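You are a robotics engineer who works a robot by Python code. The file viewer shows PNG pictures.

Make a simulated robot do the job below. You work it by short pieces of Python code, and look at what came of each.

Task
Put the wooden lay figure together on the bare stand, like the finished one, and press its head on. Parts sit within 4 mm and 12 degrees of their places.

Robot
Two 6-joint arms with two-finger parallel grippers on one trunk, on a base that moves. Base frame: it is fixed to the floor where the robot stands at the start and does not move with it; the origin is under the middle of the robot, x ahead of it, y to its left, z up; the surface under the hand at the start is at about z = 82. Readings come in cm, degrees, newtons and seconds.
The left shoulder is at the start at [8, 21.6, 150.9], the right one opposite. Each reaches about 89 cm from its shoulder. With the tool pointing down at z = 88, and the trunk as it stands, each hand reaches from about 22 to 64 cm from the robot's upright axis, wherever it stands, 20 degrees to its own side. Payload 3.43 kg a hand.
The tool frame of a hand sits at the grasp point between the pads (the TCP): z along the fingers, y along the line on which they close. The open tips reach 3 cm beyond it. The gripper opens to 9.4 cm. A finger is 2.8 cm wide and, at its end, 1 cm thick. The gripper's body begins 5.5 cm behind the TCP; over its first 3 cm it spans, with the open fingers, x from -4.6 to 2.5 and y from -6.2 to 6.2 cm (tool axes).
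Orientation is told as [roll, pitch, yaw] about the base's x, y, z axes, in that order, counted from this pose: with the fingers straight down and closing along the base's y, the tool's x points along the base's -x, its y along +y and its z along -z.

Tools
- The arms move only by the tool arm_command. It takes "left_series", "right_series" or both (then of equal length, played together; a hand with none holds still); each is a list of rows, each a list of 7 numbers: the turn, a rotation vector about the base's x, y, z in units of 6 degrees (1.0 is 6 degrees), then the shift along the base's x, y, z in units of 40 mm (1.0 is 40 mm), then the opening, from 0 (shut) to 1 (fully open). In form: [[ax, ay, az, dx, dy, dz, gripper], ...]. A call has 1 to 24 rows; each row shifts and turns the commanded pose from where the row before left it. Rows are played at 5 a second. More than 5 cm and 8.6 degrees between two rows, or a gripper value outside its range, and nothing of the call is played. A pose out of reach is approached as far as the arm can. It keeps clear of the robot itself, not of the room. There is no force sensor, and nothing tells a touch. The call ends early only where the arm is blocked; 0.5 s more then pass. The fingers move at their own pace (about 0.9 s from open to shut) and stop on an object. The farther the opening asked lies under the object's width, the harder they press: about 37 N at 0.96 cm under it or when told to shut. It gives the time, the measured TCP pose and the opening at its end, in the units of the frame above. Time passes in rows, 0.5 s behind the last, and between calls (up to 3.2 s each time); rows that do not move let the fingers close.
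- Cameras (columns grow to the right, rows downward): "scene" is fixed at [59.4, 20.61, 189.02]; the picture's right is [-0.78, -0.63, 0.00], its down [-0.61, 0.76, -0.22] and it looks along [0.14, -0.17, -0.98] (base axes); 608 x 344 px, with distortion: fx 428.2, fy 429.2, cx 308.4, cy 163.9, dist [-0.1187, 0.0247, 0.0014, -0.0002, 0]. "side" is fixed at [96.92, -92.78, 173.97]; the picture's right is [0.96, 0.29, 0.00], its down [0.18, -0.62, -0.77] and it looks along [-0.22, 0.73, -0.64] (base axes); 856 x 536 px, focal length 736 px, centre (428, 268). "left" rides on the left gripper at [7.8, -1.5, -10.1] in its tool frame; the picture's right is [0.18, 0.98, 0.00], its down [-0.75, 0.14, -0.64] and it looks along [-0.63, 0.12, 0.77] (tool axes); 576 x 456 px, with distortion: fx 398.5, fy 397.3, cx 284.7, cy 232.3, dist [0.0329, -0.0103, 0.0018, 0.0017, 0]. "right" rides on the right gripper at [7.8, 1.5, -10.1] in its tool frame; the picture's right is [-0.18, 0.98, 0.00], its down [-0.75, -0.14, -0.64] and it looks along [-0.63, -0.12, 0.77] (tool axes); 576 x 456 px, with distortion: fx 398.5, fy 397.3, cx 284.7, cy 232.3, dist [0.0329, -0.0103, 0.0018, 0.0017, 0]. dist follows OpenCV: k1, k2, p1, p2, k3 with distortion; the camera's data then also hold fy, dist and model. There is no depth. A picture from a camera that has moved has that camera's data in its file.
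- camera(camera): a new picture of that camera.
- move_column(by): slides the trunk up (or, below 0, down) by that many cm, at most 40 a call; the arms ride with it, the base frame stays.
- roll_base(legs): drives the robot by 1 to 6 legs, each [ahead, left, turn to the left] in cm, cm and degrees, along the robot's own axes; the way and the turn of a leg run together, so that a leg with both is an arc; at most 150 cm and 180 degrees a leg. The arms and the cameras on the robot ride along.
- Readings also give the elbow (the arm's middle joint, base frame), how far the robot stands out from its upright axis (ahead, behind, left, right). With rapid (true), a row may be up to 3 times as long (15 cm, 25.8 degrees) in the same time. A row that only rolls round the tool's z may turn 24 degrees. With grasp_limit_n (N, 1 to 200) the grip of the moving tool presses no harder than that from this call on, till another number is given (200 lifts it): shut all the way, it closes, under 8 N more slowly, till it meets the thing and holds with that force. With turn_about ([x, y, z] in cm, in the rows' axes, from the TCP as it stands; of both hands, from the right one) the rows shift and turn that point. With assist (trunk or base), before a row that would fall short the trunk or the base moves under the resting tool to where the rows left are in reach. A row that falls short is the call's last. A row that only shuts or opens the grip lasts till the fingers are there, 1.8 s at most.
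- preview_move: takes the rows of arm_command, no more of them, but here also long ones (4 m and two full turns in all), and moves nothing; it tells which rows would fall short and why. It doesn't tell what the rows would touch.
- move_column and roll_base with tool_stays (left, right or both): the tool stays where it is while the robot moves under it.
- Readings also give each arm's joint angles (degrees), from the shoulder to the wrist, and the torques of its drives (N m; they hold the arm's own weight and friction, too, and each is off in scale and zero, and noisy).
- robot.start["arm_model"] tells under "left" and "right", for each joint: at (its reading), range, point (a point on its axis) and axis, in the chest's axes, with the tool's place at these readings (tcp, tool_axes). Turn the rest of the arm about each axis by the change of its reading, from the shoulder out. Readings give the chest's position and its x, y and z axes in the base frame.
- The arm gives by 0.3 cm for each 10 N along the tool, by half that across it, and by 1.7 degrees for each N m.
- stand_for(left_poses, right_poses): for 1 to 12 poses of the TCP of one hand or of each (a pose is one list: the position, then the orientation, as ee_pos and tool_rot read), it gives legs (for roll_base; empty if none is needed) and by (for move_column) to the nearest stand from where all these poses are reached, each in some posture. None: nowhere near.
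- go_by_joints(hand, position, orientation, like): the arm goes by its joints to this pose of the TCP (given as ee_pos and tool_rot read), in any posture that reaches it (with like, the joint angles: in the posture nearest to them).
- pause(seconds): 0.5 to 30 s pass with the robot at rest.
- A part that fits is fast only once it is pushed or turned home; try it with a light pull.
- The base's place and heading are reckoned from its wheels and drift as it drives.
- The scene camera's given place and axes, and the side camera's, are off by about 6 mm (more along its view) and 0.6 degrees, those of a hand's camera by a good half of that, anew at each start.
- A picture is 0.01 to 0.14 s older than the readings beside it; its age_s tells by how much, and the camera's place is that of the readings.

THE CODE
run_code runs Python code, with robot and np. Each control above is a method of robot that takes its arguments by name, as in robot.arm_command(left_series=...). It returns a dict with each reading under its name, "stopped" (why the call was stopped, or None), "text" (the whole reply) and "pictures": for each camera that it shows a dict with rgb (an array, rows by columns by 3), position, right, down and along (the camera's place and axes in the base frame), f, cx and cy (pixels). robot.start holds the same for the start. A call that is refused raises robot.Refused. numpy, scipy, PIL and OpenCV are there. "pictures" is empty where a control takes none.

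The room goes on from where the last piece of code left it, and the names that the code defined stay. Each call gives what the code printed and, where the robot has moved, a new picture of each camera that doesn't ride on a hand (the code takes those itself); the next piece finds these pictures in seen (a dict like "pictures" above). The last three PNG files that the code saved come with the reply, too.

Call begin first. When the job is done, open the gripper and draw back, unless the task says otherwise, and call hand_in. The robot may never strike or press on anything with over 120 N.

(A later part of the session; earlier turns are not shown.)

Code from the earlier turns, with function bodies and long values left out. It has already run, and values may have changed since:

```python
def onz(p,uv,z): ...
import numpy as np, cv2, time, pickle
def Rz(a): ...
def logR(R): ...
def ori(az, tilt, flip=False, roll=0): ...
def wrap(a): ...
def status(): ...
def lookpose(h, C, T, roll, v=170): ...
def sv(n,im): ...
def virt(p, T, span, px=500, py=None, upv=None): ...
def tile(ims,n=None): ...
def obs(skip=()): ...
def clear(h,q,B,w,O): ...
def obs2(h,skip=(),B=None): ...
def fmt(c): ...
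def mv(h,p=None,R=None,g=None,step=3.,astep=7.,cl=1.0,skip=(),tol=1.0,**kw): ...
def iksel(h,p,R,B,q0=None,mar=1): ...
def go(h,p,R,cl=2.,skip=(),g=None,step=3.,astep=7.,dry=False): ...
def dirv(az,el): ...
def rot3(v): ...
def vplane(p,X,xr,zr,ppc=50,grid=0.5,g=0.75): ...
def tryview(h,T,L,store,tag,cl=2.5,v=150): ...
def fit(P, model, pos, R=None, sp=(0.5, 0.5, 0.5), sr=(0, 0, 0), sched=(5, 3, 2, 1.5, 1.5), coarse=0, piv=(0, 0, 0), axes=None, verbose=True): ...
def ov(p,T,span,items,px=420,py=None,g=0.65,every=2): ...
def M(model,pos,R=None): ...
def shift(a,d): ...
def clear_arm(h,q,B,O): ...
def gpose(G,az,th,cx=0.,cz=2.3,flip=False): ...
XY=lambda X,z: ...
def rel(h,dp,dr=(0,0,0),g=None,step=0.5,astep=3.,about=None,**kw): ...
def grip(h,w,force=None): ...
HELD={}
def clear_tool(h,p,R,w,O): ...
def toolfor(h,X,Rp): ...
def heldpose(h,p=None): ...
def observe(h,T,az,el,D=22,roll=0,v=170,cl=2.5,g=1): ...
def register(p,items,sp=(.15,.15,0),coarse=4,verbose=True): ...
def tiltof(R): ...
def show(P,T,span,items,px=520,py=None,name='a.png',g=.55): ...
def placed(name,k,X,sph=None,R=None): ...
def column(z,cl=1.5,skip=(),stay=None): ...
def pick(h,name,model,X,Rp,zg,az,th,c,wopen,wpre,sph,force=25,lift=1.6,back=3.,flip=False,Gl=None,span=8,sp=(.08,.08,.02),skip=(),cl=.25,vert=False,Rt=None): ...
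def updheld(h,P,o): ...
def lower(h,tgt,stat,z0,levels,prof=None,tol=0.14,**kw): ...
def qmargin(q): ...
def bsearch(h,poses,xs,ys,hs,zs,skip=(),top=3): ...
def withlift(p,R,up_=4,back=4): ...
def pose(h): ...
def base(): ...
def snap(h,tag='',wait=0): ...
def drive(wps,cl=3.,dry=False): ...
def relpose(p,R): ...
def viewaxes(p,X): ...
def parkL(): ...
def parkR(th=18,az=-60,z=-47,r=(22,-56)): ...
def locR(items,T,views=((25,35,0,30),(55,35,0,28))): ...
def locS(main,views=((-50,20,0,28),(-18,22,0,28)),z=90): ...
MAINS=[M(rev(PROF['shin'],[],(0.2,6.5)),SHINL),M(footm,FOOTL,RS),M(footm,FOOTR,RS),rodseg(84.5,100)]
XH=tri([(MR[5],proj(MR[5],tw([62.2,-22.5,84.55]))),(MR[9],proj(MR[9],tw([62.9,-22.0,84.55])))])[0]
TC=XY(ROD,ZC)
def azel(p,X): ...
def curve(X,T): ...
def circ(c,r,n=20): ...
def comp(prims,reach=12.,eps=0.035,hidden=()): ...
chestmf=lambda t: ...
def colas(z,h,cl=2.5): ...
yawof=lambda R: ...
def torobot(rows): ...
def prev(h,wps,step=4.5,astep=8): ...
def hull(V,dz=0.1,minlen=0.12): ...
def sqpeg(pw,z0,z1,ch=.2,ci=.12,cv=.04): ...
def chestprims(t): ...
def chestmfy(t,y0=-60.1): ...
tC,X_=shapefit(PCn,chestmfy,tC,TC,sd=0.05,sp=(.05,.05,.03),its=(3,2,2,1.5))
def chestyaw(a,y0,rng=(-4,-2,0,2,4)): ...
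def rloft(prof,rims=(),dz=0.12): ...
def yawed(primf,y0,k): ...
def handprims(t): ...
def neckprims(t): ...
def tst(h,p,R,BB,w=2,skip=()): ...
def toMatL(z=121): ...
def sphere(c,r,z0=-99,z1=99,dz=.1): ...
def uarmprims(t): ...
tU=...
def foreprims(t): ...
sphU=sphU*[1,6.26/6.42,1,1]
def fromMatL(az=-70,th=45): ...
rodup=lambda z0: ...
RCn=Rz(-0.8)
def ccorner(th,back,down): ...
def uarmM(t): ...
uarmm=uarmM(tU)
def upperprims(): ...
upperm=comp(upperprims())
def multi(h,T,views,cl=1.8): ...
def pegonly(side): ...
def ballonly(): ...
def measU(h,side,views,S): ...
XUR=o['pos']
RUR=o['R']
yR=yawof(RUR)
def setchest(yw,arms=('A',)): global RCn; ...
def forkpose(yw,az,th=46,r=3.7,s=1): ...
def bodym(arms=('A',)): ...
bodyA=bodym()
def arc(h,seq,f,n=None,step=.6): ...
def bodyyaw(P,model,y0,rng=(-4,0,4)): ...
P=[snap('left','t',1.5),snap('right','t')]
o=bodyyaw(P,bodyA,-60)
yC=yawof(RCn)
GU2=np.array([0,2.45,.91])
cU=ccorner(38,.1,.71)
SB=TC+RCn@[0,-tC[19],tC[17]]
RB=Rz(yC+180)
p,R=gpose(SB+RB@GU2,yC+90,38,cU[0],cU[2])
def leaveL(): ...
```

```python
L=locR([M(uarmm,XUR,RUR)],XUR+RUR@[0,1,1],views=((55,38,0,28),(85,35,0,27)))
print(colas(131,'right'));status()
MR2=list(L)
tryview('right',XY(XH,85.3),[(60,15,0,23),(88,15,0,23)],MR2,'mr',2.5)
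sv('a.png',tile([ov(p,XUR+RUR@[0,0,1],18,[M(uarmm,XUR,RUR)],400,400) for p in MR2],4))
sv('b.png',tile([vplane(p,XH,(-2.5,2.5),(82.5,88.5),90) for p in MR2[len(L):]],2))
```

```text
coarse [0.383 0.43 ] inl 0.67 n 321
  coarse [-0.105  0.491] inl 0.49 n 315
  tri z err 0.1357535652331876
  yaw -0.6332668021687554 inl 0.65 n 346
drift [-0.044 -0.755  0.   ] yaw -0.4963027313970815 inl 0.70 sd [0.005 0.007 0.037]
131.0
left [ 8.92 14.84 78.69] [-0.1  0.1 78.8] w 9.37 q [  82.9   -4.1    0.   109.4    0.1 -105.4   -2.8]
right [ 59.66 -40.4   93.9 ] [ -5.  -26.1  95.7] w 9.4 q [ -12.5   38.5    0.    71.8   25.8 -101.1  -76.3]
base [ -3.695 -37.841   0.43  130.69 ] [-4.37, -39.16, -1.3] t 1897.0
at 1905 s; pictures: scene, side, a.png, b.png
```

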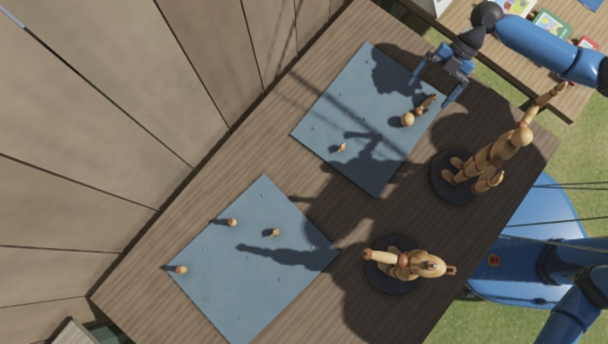

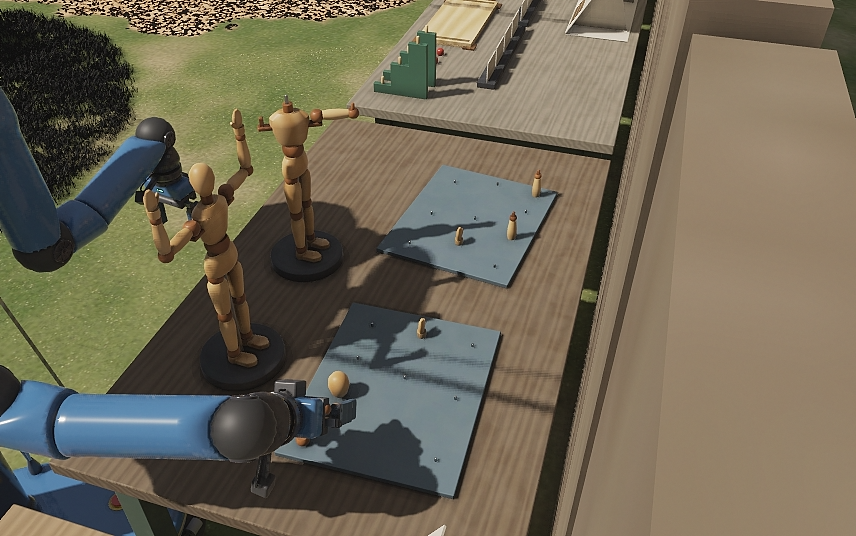

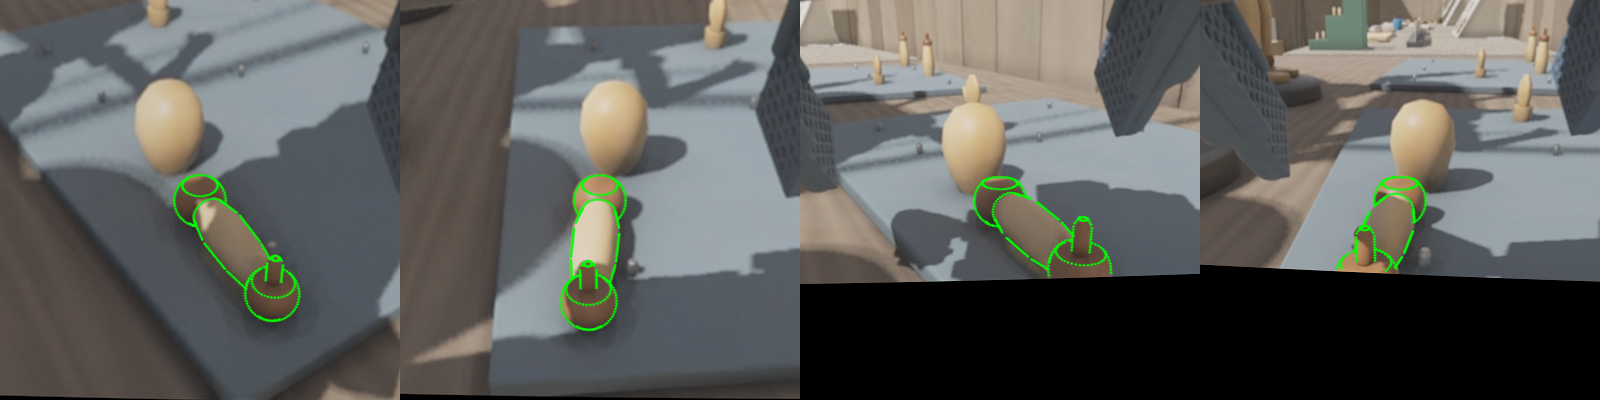

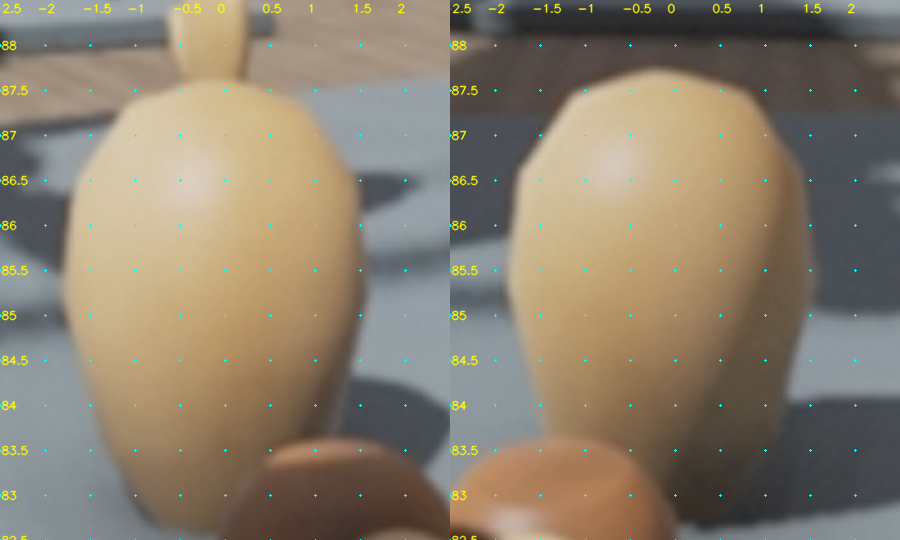

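```python
o=fit(MR2,uarmm,XUR,RUR,sp=(.2,.2,.02),sr=(0,0,1.5));XUR=o['pos'];RUR=o['R'];yR=yawof(RUR)
placed('uarmR',None,XUR,sphU,RUR)
v=virt(MR2[1],XUR+RUR@[0,0,1],18,400,400);X=onz(v,(233,262),83.7);print(RUR.T@(X-XUR))
grip('right',3.1)
a2,o2=pick('right','uarmR',uarmm,XUR,RUR,None,yR-90,38,cU,3.1,2.7,sphU,force=30,lift=1.5,back=3.5,span=7,Gl=GU2)
status()
```

```text
fit [ 61.027 -27.001  82.986] dx [ 0.011  0.006 -0.001 -0.1  ] sd [0.007 0.008 0.007 0.088] inl 0.62 n 1139
[-1.601  3.812  0.714]
grasp clearance 0.2 tip+/table
  L-c [-0.018  0.028  3.404] inl 0.66 [ 0.011 -0.016  0.007]
  L-c [ 0.096 -0.07   0.564] inl 0.61 [-0.017 -0.065  0.009]
  L-c [-0.075  0.063  0.087] inl 0.56 [-0.019 -0.073 -0.004]
  closed w 1.74 in tool [0.811 0.026 2.584] tilt [0.156 0.779] inl 0.39
  lifted w 1.74 in tool [0.859 0.071 2.631] tilt [-0.421 -1.635] inl 0.48
left [ 8.91 14.83 78.65] [-0.1  0.1 78.8] w 9.37 q [  82.9   -4.1    0.   109.4    0.1 -105.4   -2.8]
right [ 60.11 -33.4   87.94] [ -0.1 -37.8  81.1] w 1.74 q [-16.4  37.3   0.   59.4  34.5 -80.9 -66.8]
base [ -3.695 -37.841   0.43  130.69 ] [-4.37, -39.16, -1.3] t 1924.2
at 1924 s; pictures: scene, side, a.png
```

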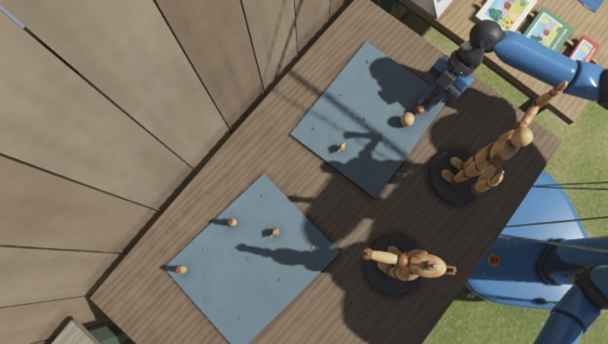

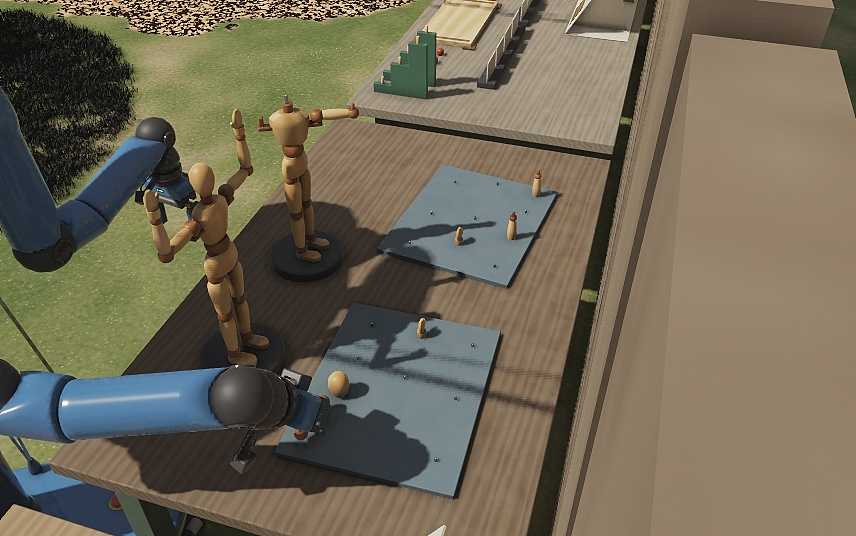

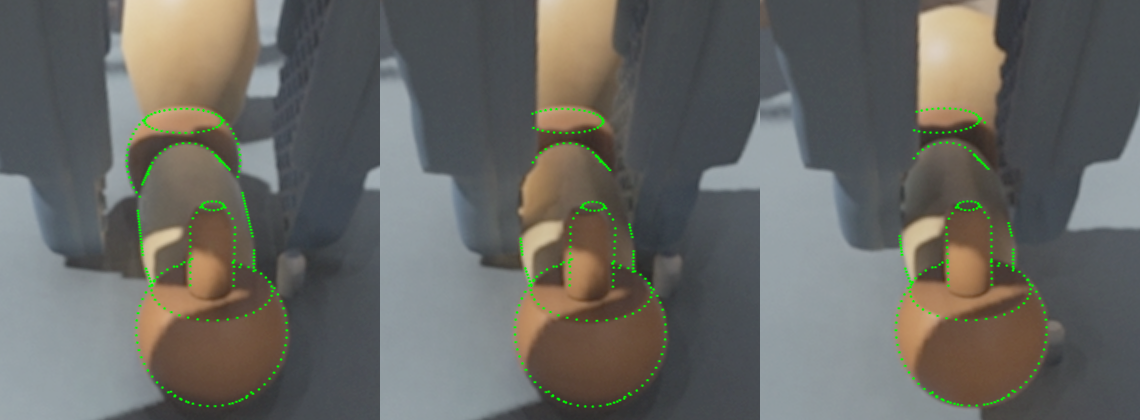

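```python
H=HELD['right'];H['R']=a2['R'].T@RUR;H['pos']=np.array([.81,0,2.58])-H['R']@GU2
p,R=pose('right');print(mv('right',p+[0,0,2]-R[:,2]*4,cl=0.5,step=1.2))
print(go('right',[58,-44,98],ori(50,38),cl=3));column(150.4,cl=3)
print(parkR(38,-60,-42,(26,-60)))
def toLeftBase(B=(-6,37,-30)):
    b=base();drive(([(b[0],b[1],0)] if abs(b[2])>3 else [])+[(B[0],B[1],0)])
    print(go('left',*relpose([39,22,-40],ori(25,30)),cl=3))
    drive([B])
toLeftBase();status()
L=locS(MAINS,views=((-70,22,0,28),(-35,22,0,28)));status()
```

```text
(array([ 0.128, -0.045,  0.069]), array([0.01 , 0.078, 0.061]))
(array([0.223, 0.056, 0.21 ]), array([ 0.229,  0.116, -0.013]))
(array([-0.037,  0.171,  0.12 ]), array([ 0.086,  0.051, -0.028]))
drive clearance (np.float64(9.209354592669776), 'base', 'legs')
base [ -6.2    36.018   0.057 150.4  ] []
(array([ 0.074,  0.041, -0.31 ]), array([0.157, 0.074, 0.245]))
drive clearance (np.float64(9.586644554704051), 'base', 'legs')
base [ -5.797  36.93  -29.036 150.4  ] []
left [ 40.56  34.83 110.28] [  0.1 -29.9  -5.5] w 9.37 q [-10.3 -16.7   0.  138.  -17.  -96.   29.8]
right [-12.38 -28.81 108.43] [ -0.2 -37.7 -90.6] w 1.74 q [ 66.7  -6.2   0.  122.4   4.1 -78.6  -6.1]
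base [ -5.797  36.93  -29.036 150.4  ] [-4.06, 35.84, -30.7] t 1956.9
  coarse [-0.013 -0.097] inl 0.57 n 462
  coarse [ 0.14  -0.162] inl 0.75 n 473
  tri z err 0.01957539515450435
  yaw 0.11976561875412853 inl 0.56 n 626
drift [ 0.101 -0.234  0.   ] yaw 0.09999232920884306 inl 0.59 sd [0.008 0.008 0.046]
left [32.82 13.56 97.91] [  8.7 -39.  -50.7] w 9.37 q [-42.5  -8.6   0.  104.6 -24.7 -64.3  30. ]
right [-12.39 -28.81 108.43] [ -0.2 -37.7 -90.6] w 1.74 q [ 66.7  -6.2   0.  122.4   4.1 -78.6  -6.1]
base [ -5.861  37.249 -29.136 150.4  ] [-4.06, 35.84, -30.7] t 1966.7
at 1967 s; pictures: scene, side
```

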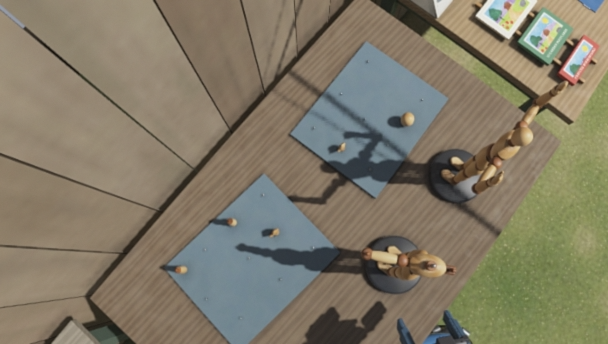

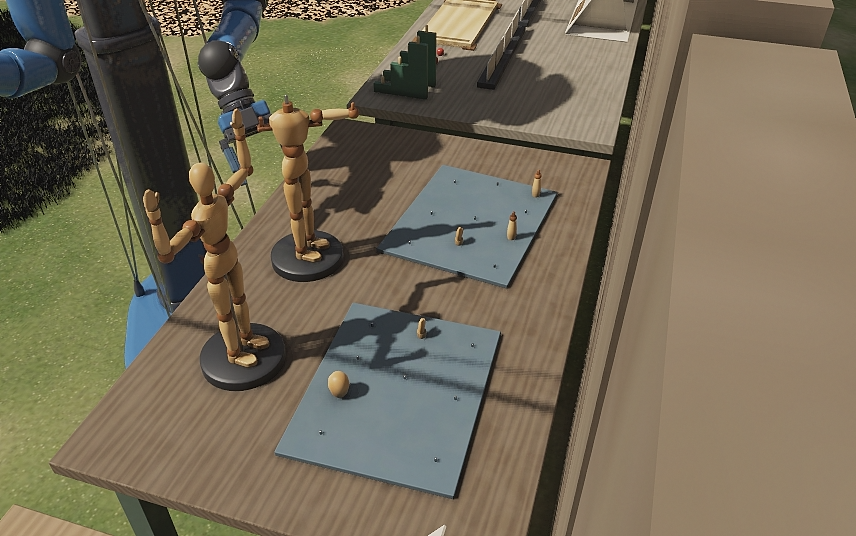

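```python
V=[];tryview('left',SB+[1,0,1.5],[(-45,10,0,26),(-110,5,0,25)],V,'chk',2)
o=fit(V,upperm,TC,RCn,sp=(.2,.2,.1),sr=(0,0,2));yC=yawof(o['R']);print(yC)
setchest(yC);SB=TC+RCn@[0,-tC[19],tC[17]];RB=Rz(yC+180)
sv('b.png',tile([ov(a,TC+[0,0,4],20,[M(bodyA,o['pos'],o['R'])],600,450) for a in V],2))
p,R=toolfor('right',SB+[0,0,2.8],RB)
print(go('right',p+[0,0,1.5],R,cl=1.5));print(mv('right',p,R,cl=.4,step=.6))
b=base();T=SB+[0,0,2.2]
for az in (-115,-100,-50,-40,-30):
    p,R=lookpose('left',T-dirv(az,-6)*25,T,0,170);q=iksel('left',p,R,b)
    print(az,None if q is None else (round(qmargin(q)),fmt(clear('left',q,b,9.4,obs2('left'))),fmt(min(clear_arm('left',q,b,obs())))))
```

```text
fit [ 42.823   7.941 108.018] dx [ 0.015 -0.032 -0.022  1.028] sd [0.006 0.009 0.007 0.199] inl 0.57 n 828
-61.56685556195817
(array([-0.179, -0.043,  0.046]), array([0.133, 0.137, 0.005]))
(array([ 0.057,  0.104, -0.144]), array([-0.214, -0.052, -0.002]))
-115 (17, '0.1 tip+/uarmA', '17.7 fore/uarmA')
-100 (29, '2.9 tip+/uarmA', '21.3 fore/uarmA')
-50 (18, '6.9 tip-/otherarm', '12.9 arm/column')
-40 (22, '6.3 box/otherarm', '7.0 arm/column')
-30 (28, '2.2 arm/column', '2.2 arm/column')
at 1985 s; pictures: scene, side, b.png
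```

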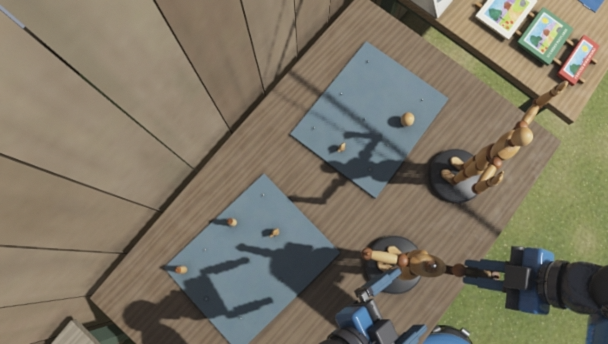

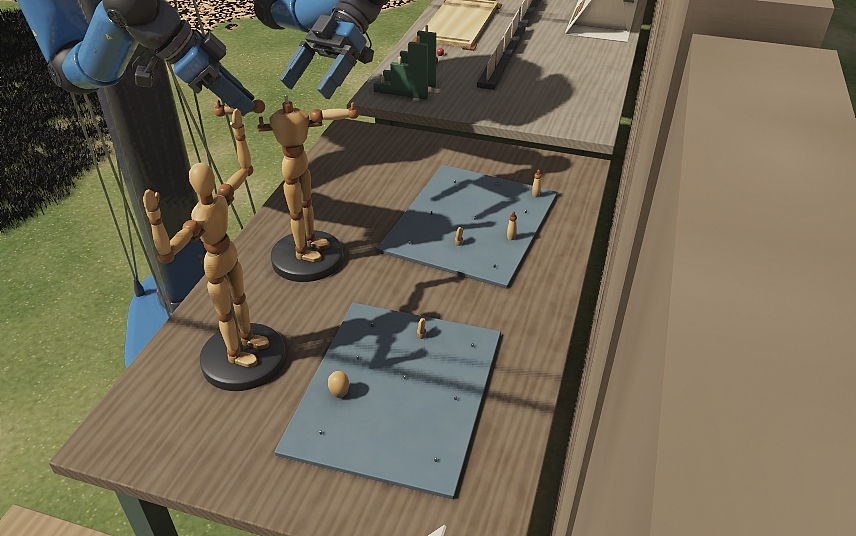

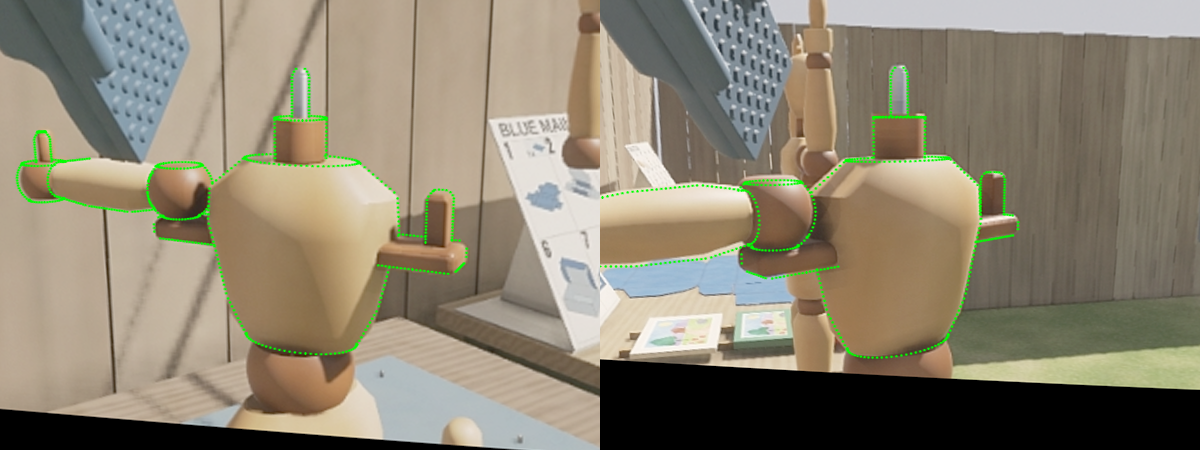

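```python
def measU(h,side,views,S):
    P=multi(h,S+[0,0,2.2],views);X,Rp=heldpose(h,P[0])
    oc=fit(P[1:],upperm,TC,RCn,sp=(.2,.2,.1),sr=(0,0,1.5),verbose=False);print(' chest',oc['pos']-TC,'yaw %.2f'%yawof(oc['R']),'inl %.2f'%oc['inl'])
    pg=[M(pegonly(side),TC,RCn)]
    for p in P[1:]: register(p,[M(lambda C:shift(pg[0]['model']((S-TC)@RCn+C),-(S-TC)@RCn),S,RCn)],coarse=3)
    oa=fit(P[1:],uarmm,X,Rp,sp=(.2,.2,.1),sr=(1,1,1),piv=GU2,verbose=False,coarse=4)
    ob=fit(P[1:],ballonly(),oa['pos'],oa['R'],sp=(.2,.2,.1),sr=(0,0,0),verbose=False)
    print(' ball offset',ob['pos']-S,'sd',ob['sd'][:3],'inl %.2f'%ob['inl'],'| whole',oa['pos']-S,'tilt',tiltof(oa['R']),'yaw %.2f'%wrap(yawof(oa['R'])-180),'inl %.2f'%oa['inl'])
    show(P[1:],S+[0,0,1.7],5.5,[M(uarmm,ob['pos'],oa['R'])]+pg,px=600)
    return P,ob['pos']-S,oa
P,e,oa=measU('right',-1,[(-102,-8,26),(-43,-8,25)],SB)
```

```text
chest [-0.031  0.103  0.   ] yaw -62.47 inl 0.73
  reg left [ 0.068 -0.039  0.   ] sd [0.017 0.015 0.   ] inl 0.79 n 78
  reg left [-0.09  0.02  0.  ] sd [0.015 0.012 0.   ] inl 0.91 n 86
 ball offset [-0.028 -0.168  2.705] sd [0.015 0.022 0.01 ] inl 0.65 | whole [-0.014 -0.146  2.703] tilt [-0.82  -0.632] yaw -61.82 inl 0.59
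at 1994 s; pictures: scene, side, a.png
```

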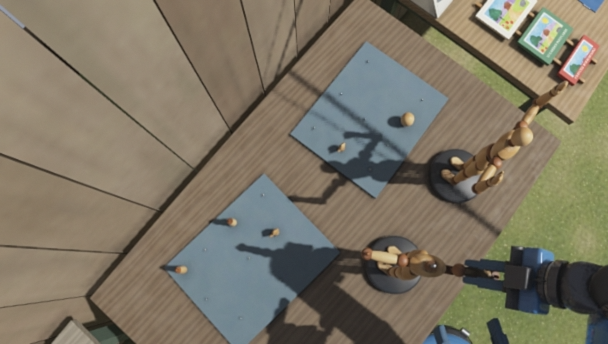

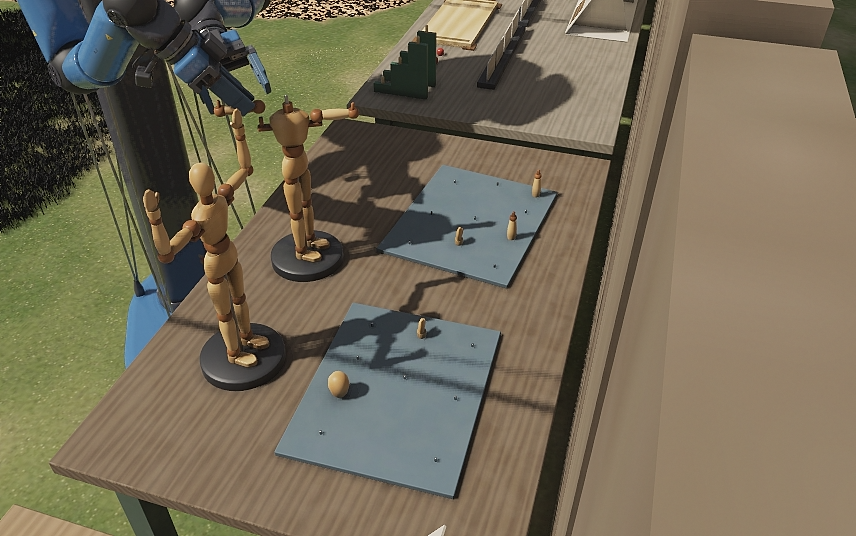

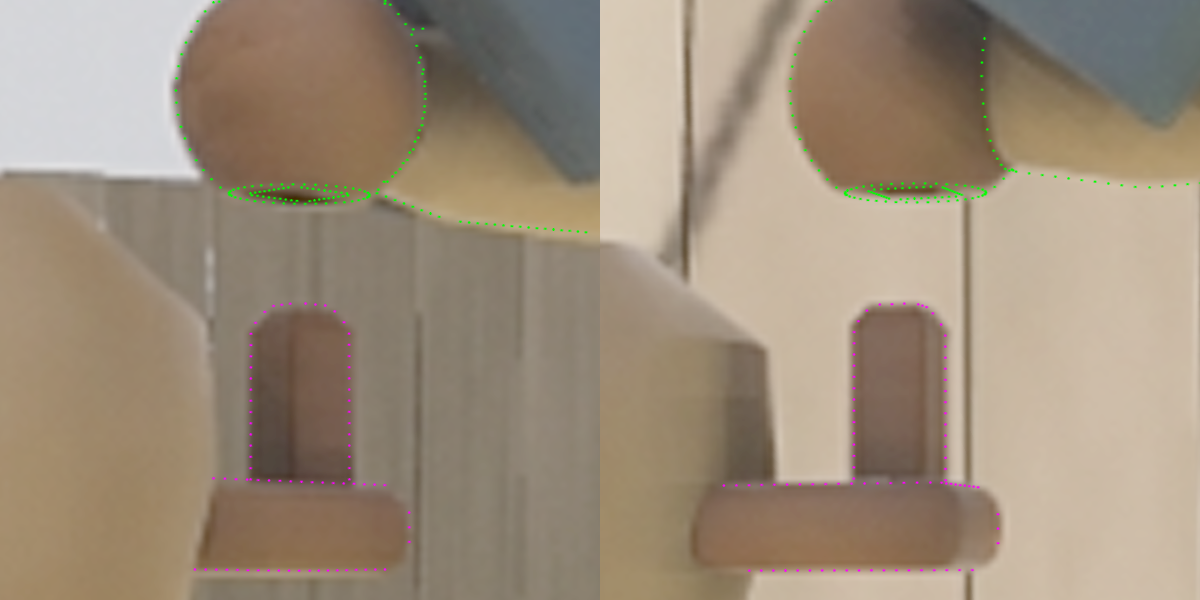

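```python
X,Rp=heldpose('right')
rel('right',[0.02,0.14,-0.4],(-0.3,-0.25,-0.2),about=X,step=.3);rel('right',[0,0,-0.3],step=.3)
P,e,oa=measU('right',-1,[(-43,-8,25),(-102,-8,26)],SB)
```

```text
chest [-0.096  0.094 -0.002] yaw -62.48 inl 0.74
  reg left [-0.081  0.01   0.   ] sd [0.017 0.012 0.   ] inl 0.72 n 86
  reg left [ 0.121 -0.041  0.   ] sd [0.017 0.015 0.   ] inl 0.74 n 78
 ball offset [-0.032  0.105  2.031] sd [0.014 0.021 0.009] inl 0.74 | whole [-0.029  0.104  2.03 ] tilt [-1.233 -0.865] yaw -61.70 inl 0.61
at 2003 s; pictures: scene, side, a.png
```

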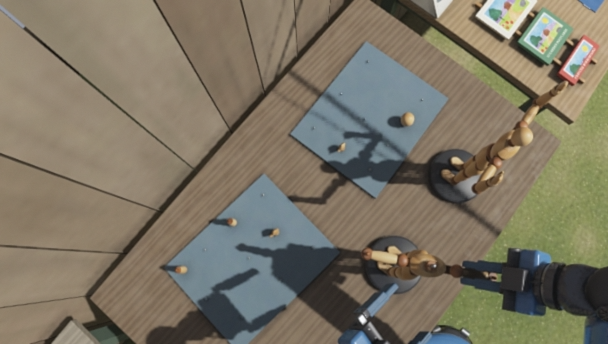

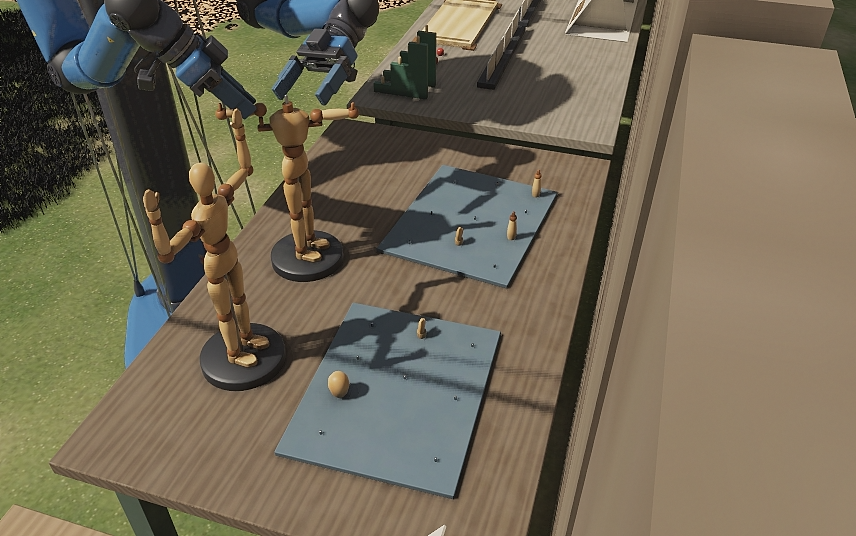

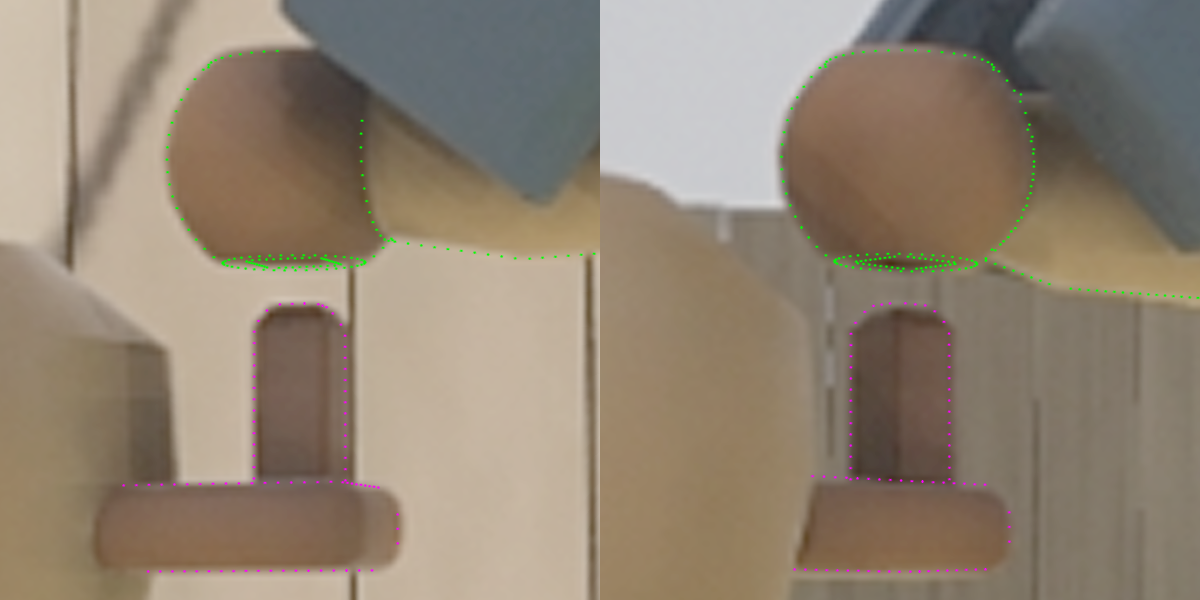

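```python
X,Rp=heldpose('right',P[0])
def elbowonly():
    Pm=uarmprims(tU);return comp(Pm[1:3],9,hidden=[Pm[0],Pm[3]])
o=fit(P[0],elbowonly(),X,Rp,sp=(.1,.1,.05),sr=(0,0,2.),axes=viewaxes(P[0],X+Rp@[0,6.26,1.5]),piv=(0,6.26,1.2));print(tiltof(o['R']),tiltof(Rp))
rel('right',[0.015,-0.055,-0.12],step=.15)
P,e,oa=measU('right',-1,[(-102,-8,26),(-55,-6,25)],SB)
```

```text
fit [ 38.614   6.157 113.839] dx [-0.058  0.037  0.007 -2.366] sd [0.007 0.008 0.042 0.599] inl 0.46 n 136
[-2.491 -1.228] [-0.596 -0.424]
 chest [0.018 0.131 0.014] yaw -62.83 inl 0.71
  reg left [ 0.028 -0.063  0.   ] sd [0.017 0.014 0.   ] inl 0.69 n 78
  reg left [-0.12   0.008  0.   ] sd [0.012 0.01  0.   ] inl 0.93 n 95
 ball offset [0.072 0.02  1.898] sd [0.014 0.029 0.009] inl 0.77 | whole [ 0.066 -0.003  1.897] tilt [-1.416 -1.015] yaw -61.81 inl 0.62
at 2012 s; pictures: scene, side, a.png
```

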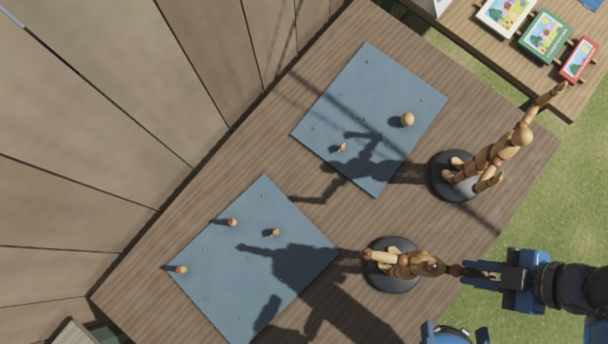

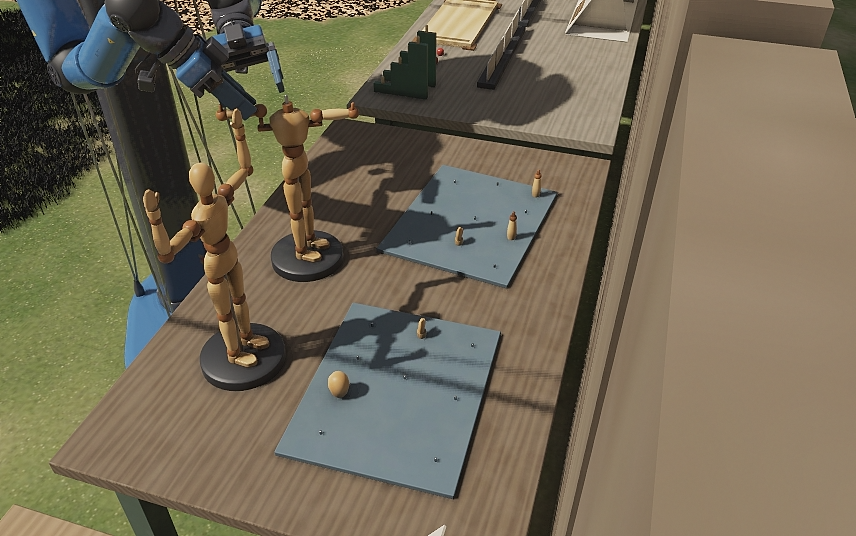

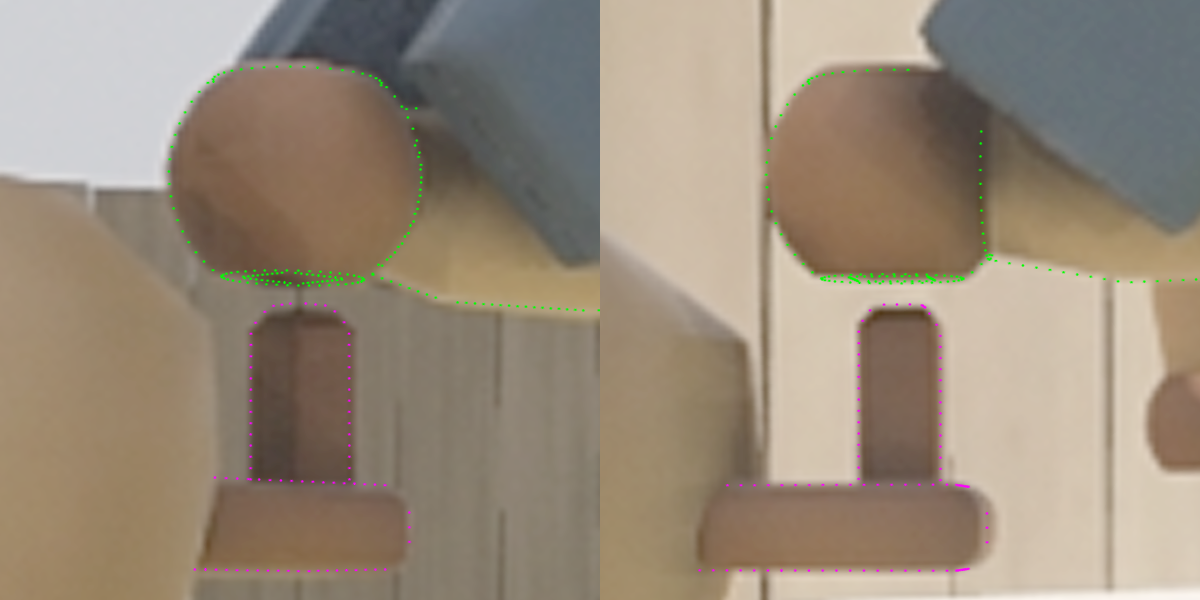

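```python
X,Rp=heldpose('right')
rel('right',[-0.04,-0.01,0.1],(-1.4,-0.85,-0.3),about=X,step=.3,astep=.7)
H['R']=P[0]['R'].T@rot3([1.2,.7,0])@P[0]['R']@H['R']
P,e,oa=measU('right',-1,[(-55,-6,25),(-102,-8,26)],SB)
X,Rp=heldpose('right',P[0]);o=fit(P[0],elbowonly(),X,Rp,sp=(.1,.1,.05),sr=(0,0,2.),axes=viewaxes(P[0],X+Rp@[0,6.26,1.5]),piv=(0,6.26,1.2));print(tiltof(o['R']),tiltof(Rp))
```

```text
chest [-0.024  0.111  0.034] yaw -62.73 inl 0.74
  reg left [-0.077 -0.025  0.   ] sd [0.012 0.01  0.   ] inl 0.94 n 95
  reg left [ 0.069 -0.038  0.   ] sd [0.016 0.013 0.   ] inl 0.82 n 78
 ball offset [0.044 0.038 2.103] sd [0.014 0.027 0.008] inl 0.78 | whole [0.045 0.034 2.097] tilt [-0.989 -1.196] yaw -61.97 inl 0.67
  fit [ 38.818   5.915 113.889] dx [-0.008  0.057 -0.003  1.165] sd [0.008 0.009 0.041 0.913] inl 0.30 n 134
[ 0.435 -0.232] [-0.515 -0.593]
at 2020 s; pictures: scene, side, a.png
```

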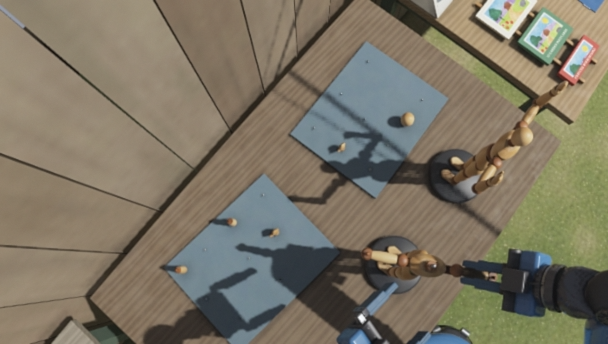

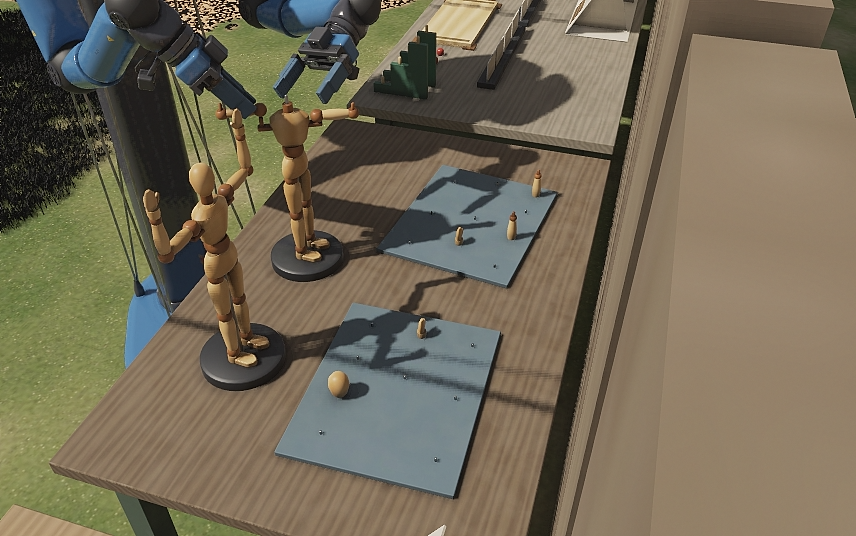

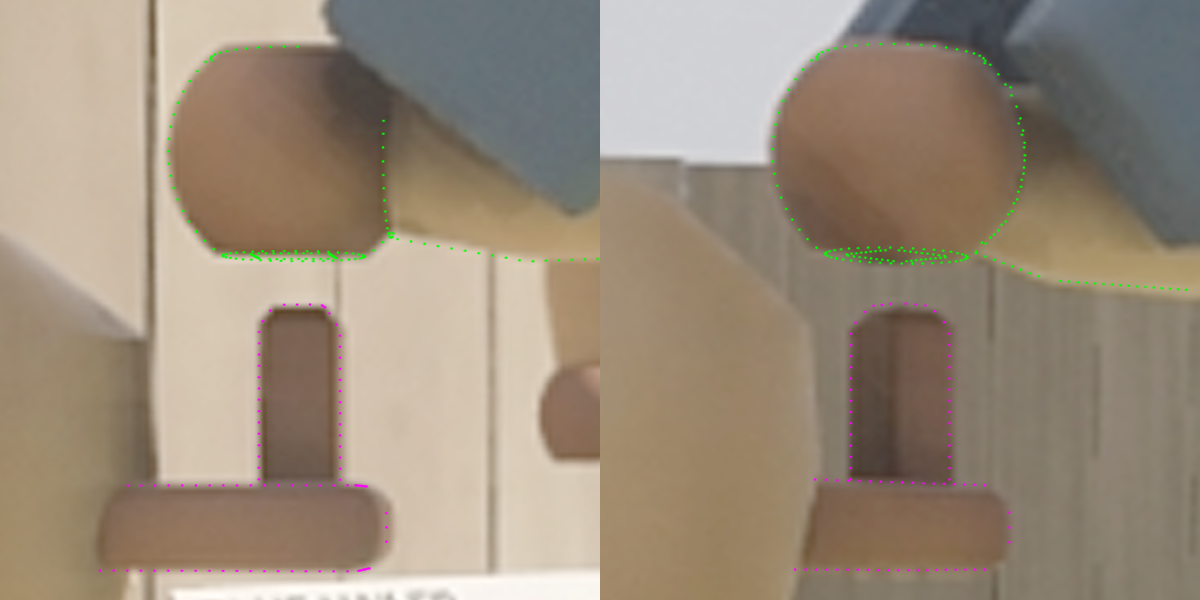

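```python
updheld('right',P,oa);STAT=[M(upperm,TC,RCn)]
observe('left',SB+[-1,-.5,1.2],-64,-2,24,cl=2)
rel('right',[-0.03,-0.02,-0.2],step=.15)
P,o,ok=lower('right',SB,STAT,1.9,[1.25,0.6,0.1],None,ownreg=False,tol=.22,sr=(1.,))
show(P,SB+[-1,-.5,1],12,[M(H['model'],o['pos'],o['R'])]+STAT,px=700);status()
```

```text
reg left [-0.044  0.03   0.   ] sd [0.007 0.007 0.   ] inl 0.75 n 327
  view right [-0.177  0.033  0.308] inl 0.60 n 225
  view left [-0.039  0.115 -0.319] inl 0.79 n 319
level 1.25 offset [-0.093  0.201  1.233] tilt [-0.844 -0.756] slip [0.016 0.179 0.107]
  reg left [0.027 0.021 0.   ] sd [0.007 0.009 0.   ] inl 0.65 n 326
  view right [-0.137 -0.016 -0.327] inl 0.33 n 224
  view left [-0.036 -0.003 -0.15 ] inl 0.43 n 319
level 0.6 offset [-0.129  0.098  0.784] tilt [-1.09  -1.301] slip [-0.032  0.11   0.031]
  reg left [0.023 0.084 0.   ] sd [0.007 0.009 0.   ] inl 0.64 n 329
  view right [-0.067  0.006  0.264] inl 0.27 n 230
  view left [-0.114 -0.225  0.116] inl 0.47 n 310
level 0.1 offset [-0.123  0.018  0.755] tilt [-0.842 -1.81 ] slip [-0.216  0.044 -0.079]
JAM?
left [ 33.84  12.86 114.04] [ 18.2 -59.4 -86.9] w 9.37 q [-27.7 -14.8   0.  129.1   8.1 -53.8 -19. ]
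right [ 36.29   1.85 115.73] [ -3.1 -38.6  28.2] w 1.75 q [ -4.    9.3   0.  118.4  29.  -99.2 -41.6]
base [ -6.164  37.36  -29.136 150.42 ] [-4.06, 35.84, -30.7] t 2030.3
at 2030 s; pictures: scene, side, a.png
```

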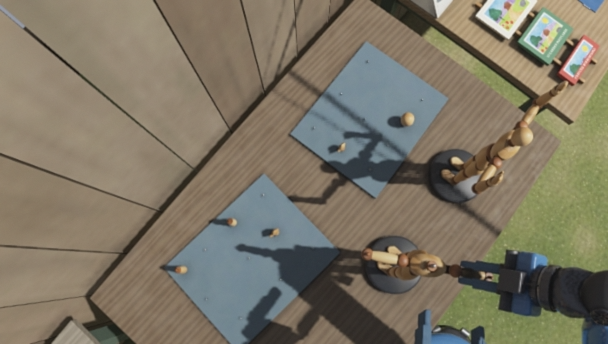

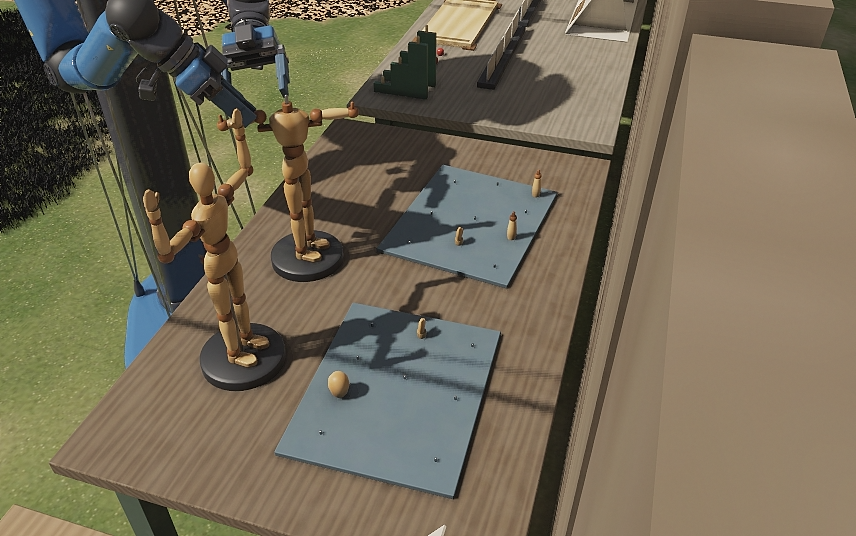

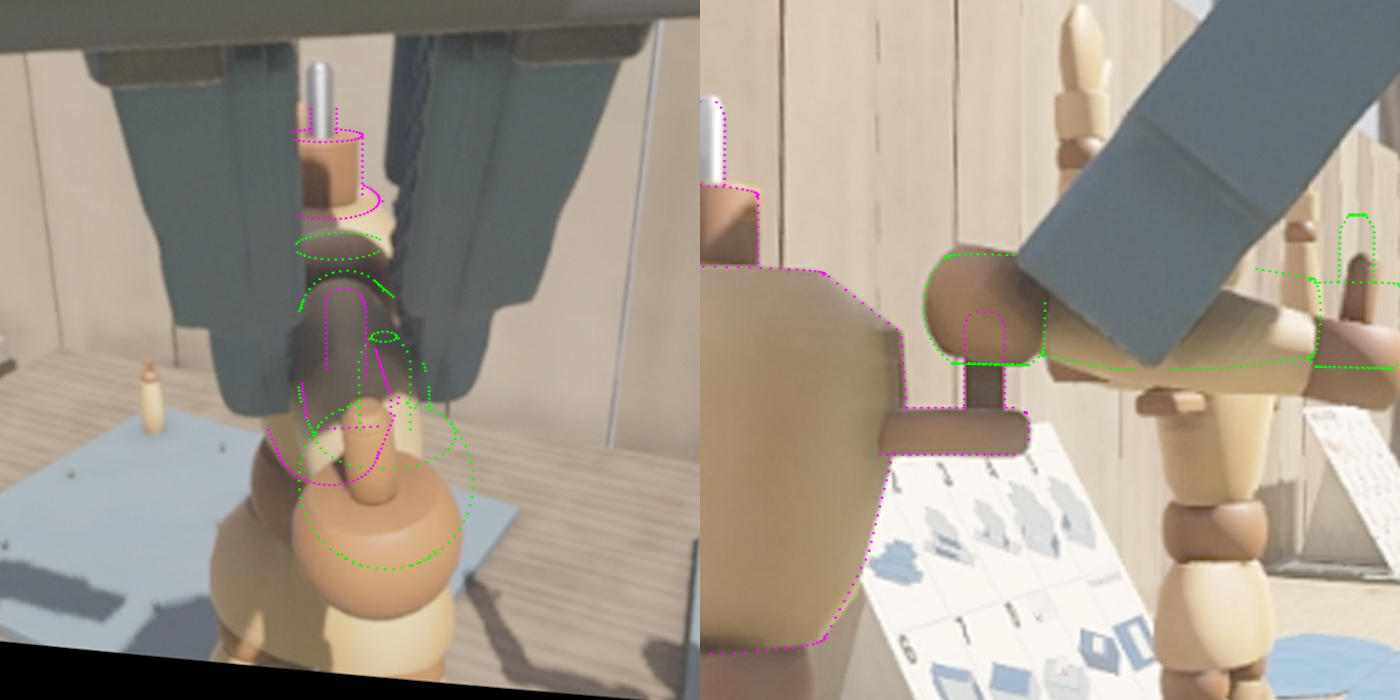

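```python
axp=RB@[1,0,0]
def fitarm(P,X0,pitches=(0,-3,-6,-9)):
    os_=[]
    for pt_ in pitches:
        os_.append(fit(P,uarmm,X0,rot3(axp*pt_)@RB,sp=(.2,.2,.2),sr=(2,2,2),piv=(0,2,.9),coarse=4,verbose=False))
    o=max(os_,key=lambda o:o['inl']);r_=RB.T@logR(o['R']@RB.T)
    print('arm offset(local)',RB.T@(o['pos']-SB),'pitch,roll,yaw',r_,'inl %.2f'%o['inl']);return o,r_
o,r_=fitarm(P,SB+[0,0,.8])
rel('right',[0,0,0.1],-axp*r_[0]*.9,about=o['pos']+[0,0,.4],step=.1,astep=.8)
P=[snap('right','pl',1.5),snap('left','pl')];register(P[1],STAT)
o,r_=fitarm(P,SB+[0,0,.85],(0,-2,-4))
show(P,SB+[-1,-.5,1],12,[M(uarmm,o['pos'],o['R'])]+STAT,px=700);status()
```

```text
arm offset(local) [0.09  0.001 0.81 ] pitch,roll,yaw [-7.872  1.145  0.715] inl 0.54
  reg left [-0.031  0.026  0.   ] sd [0.007 0.009 0.   ] inl 0.62 n 326
arm offset(local) [ 0.063 -0.025  0.643] pitch,roll,yaw [-0.236  1.176 -0.794] inl 0.61
left [ 33.87  12.85 114.03] [ 18.2 -59.4 -86.9] w 9.37 q [-27.7 -14.8   0.  129.1   8.1 -53.8 -19. ]
right [ 36.67   2.05 116.1 ] [ -2.7 -31.1  28. ] w 1.75 q [  -7.1   13.2    0.   117.    23.  -106.3  -39.6]
base [ -5.831  37.239 -29.136 150.43 ] [-4.07, 35.84, -30.7] t 2034.0
at 2034 s; pictures: scene, side, a.png
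```

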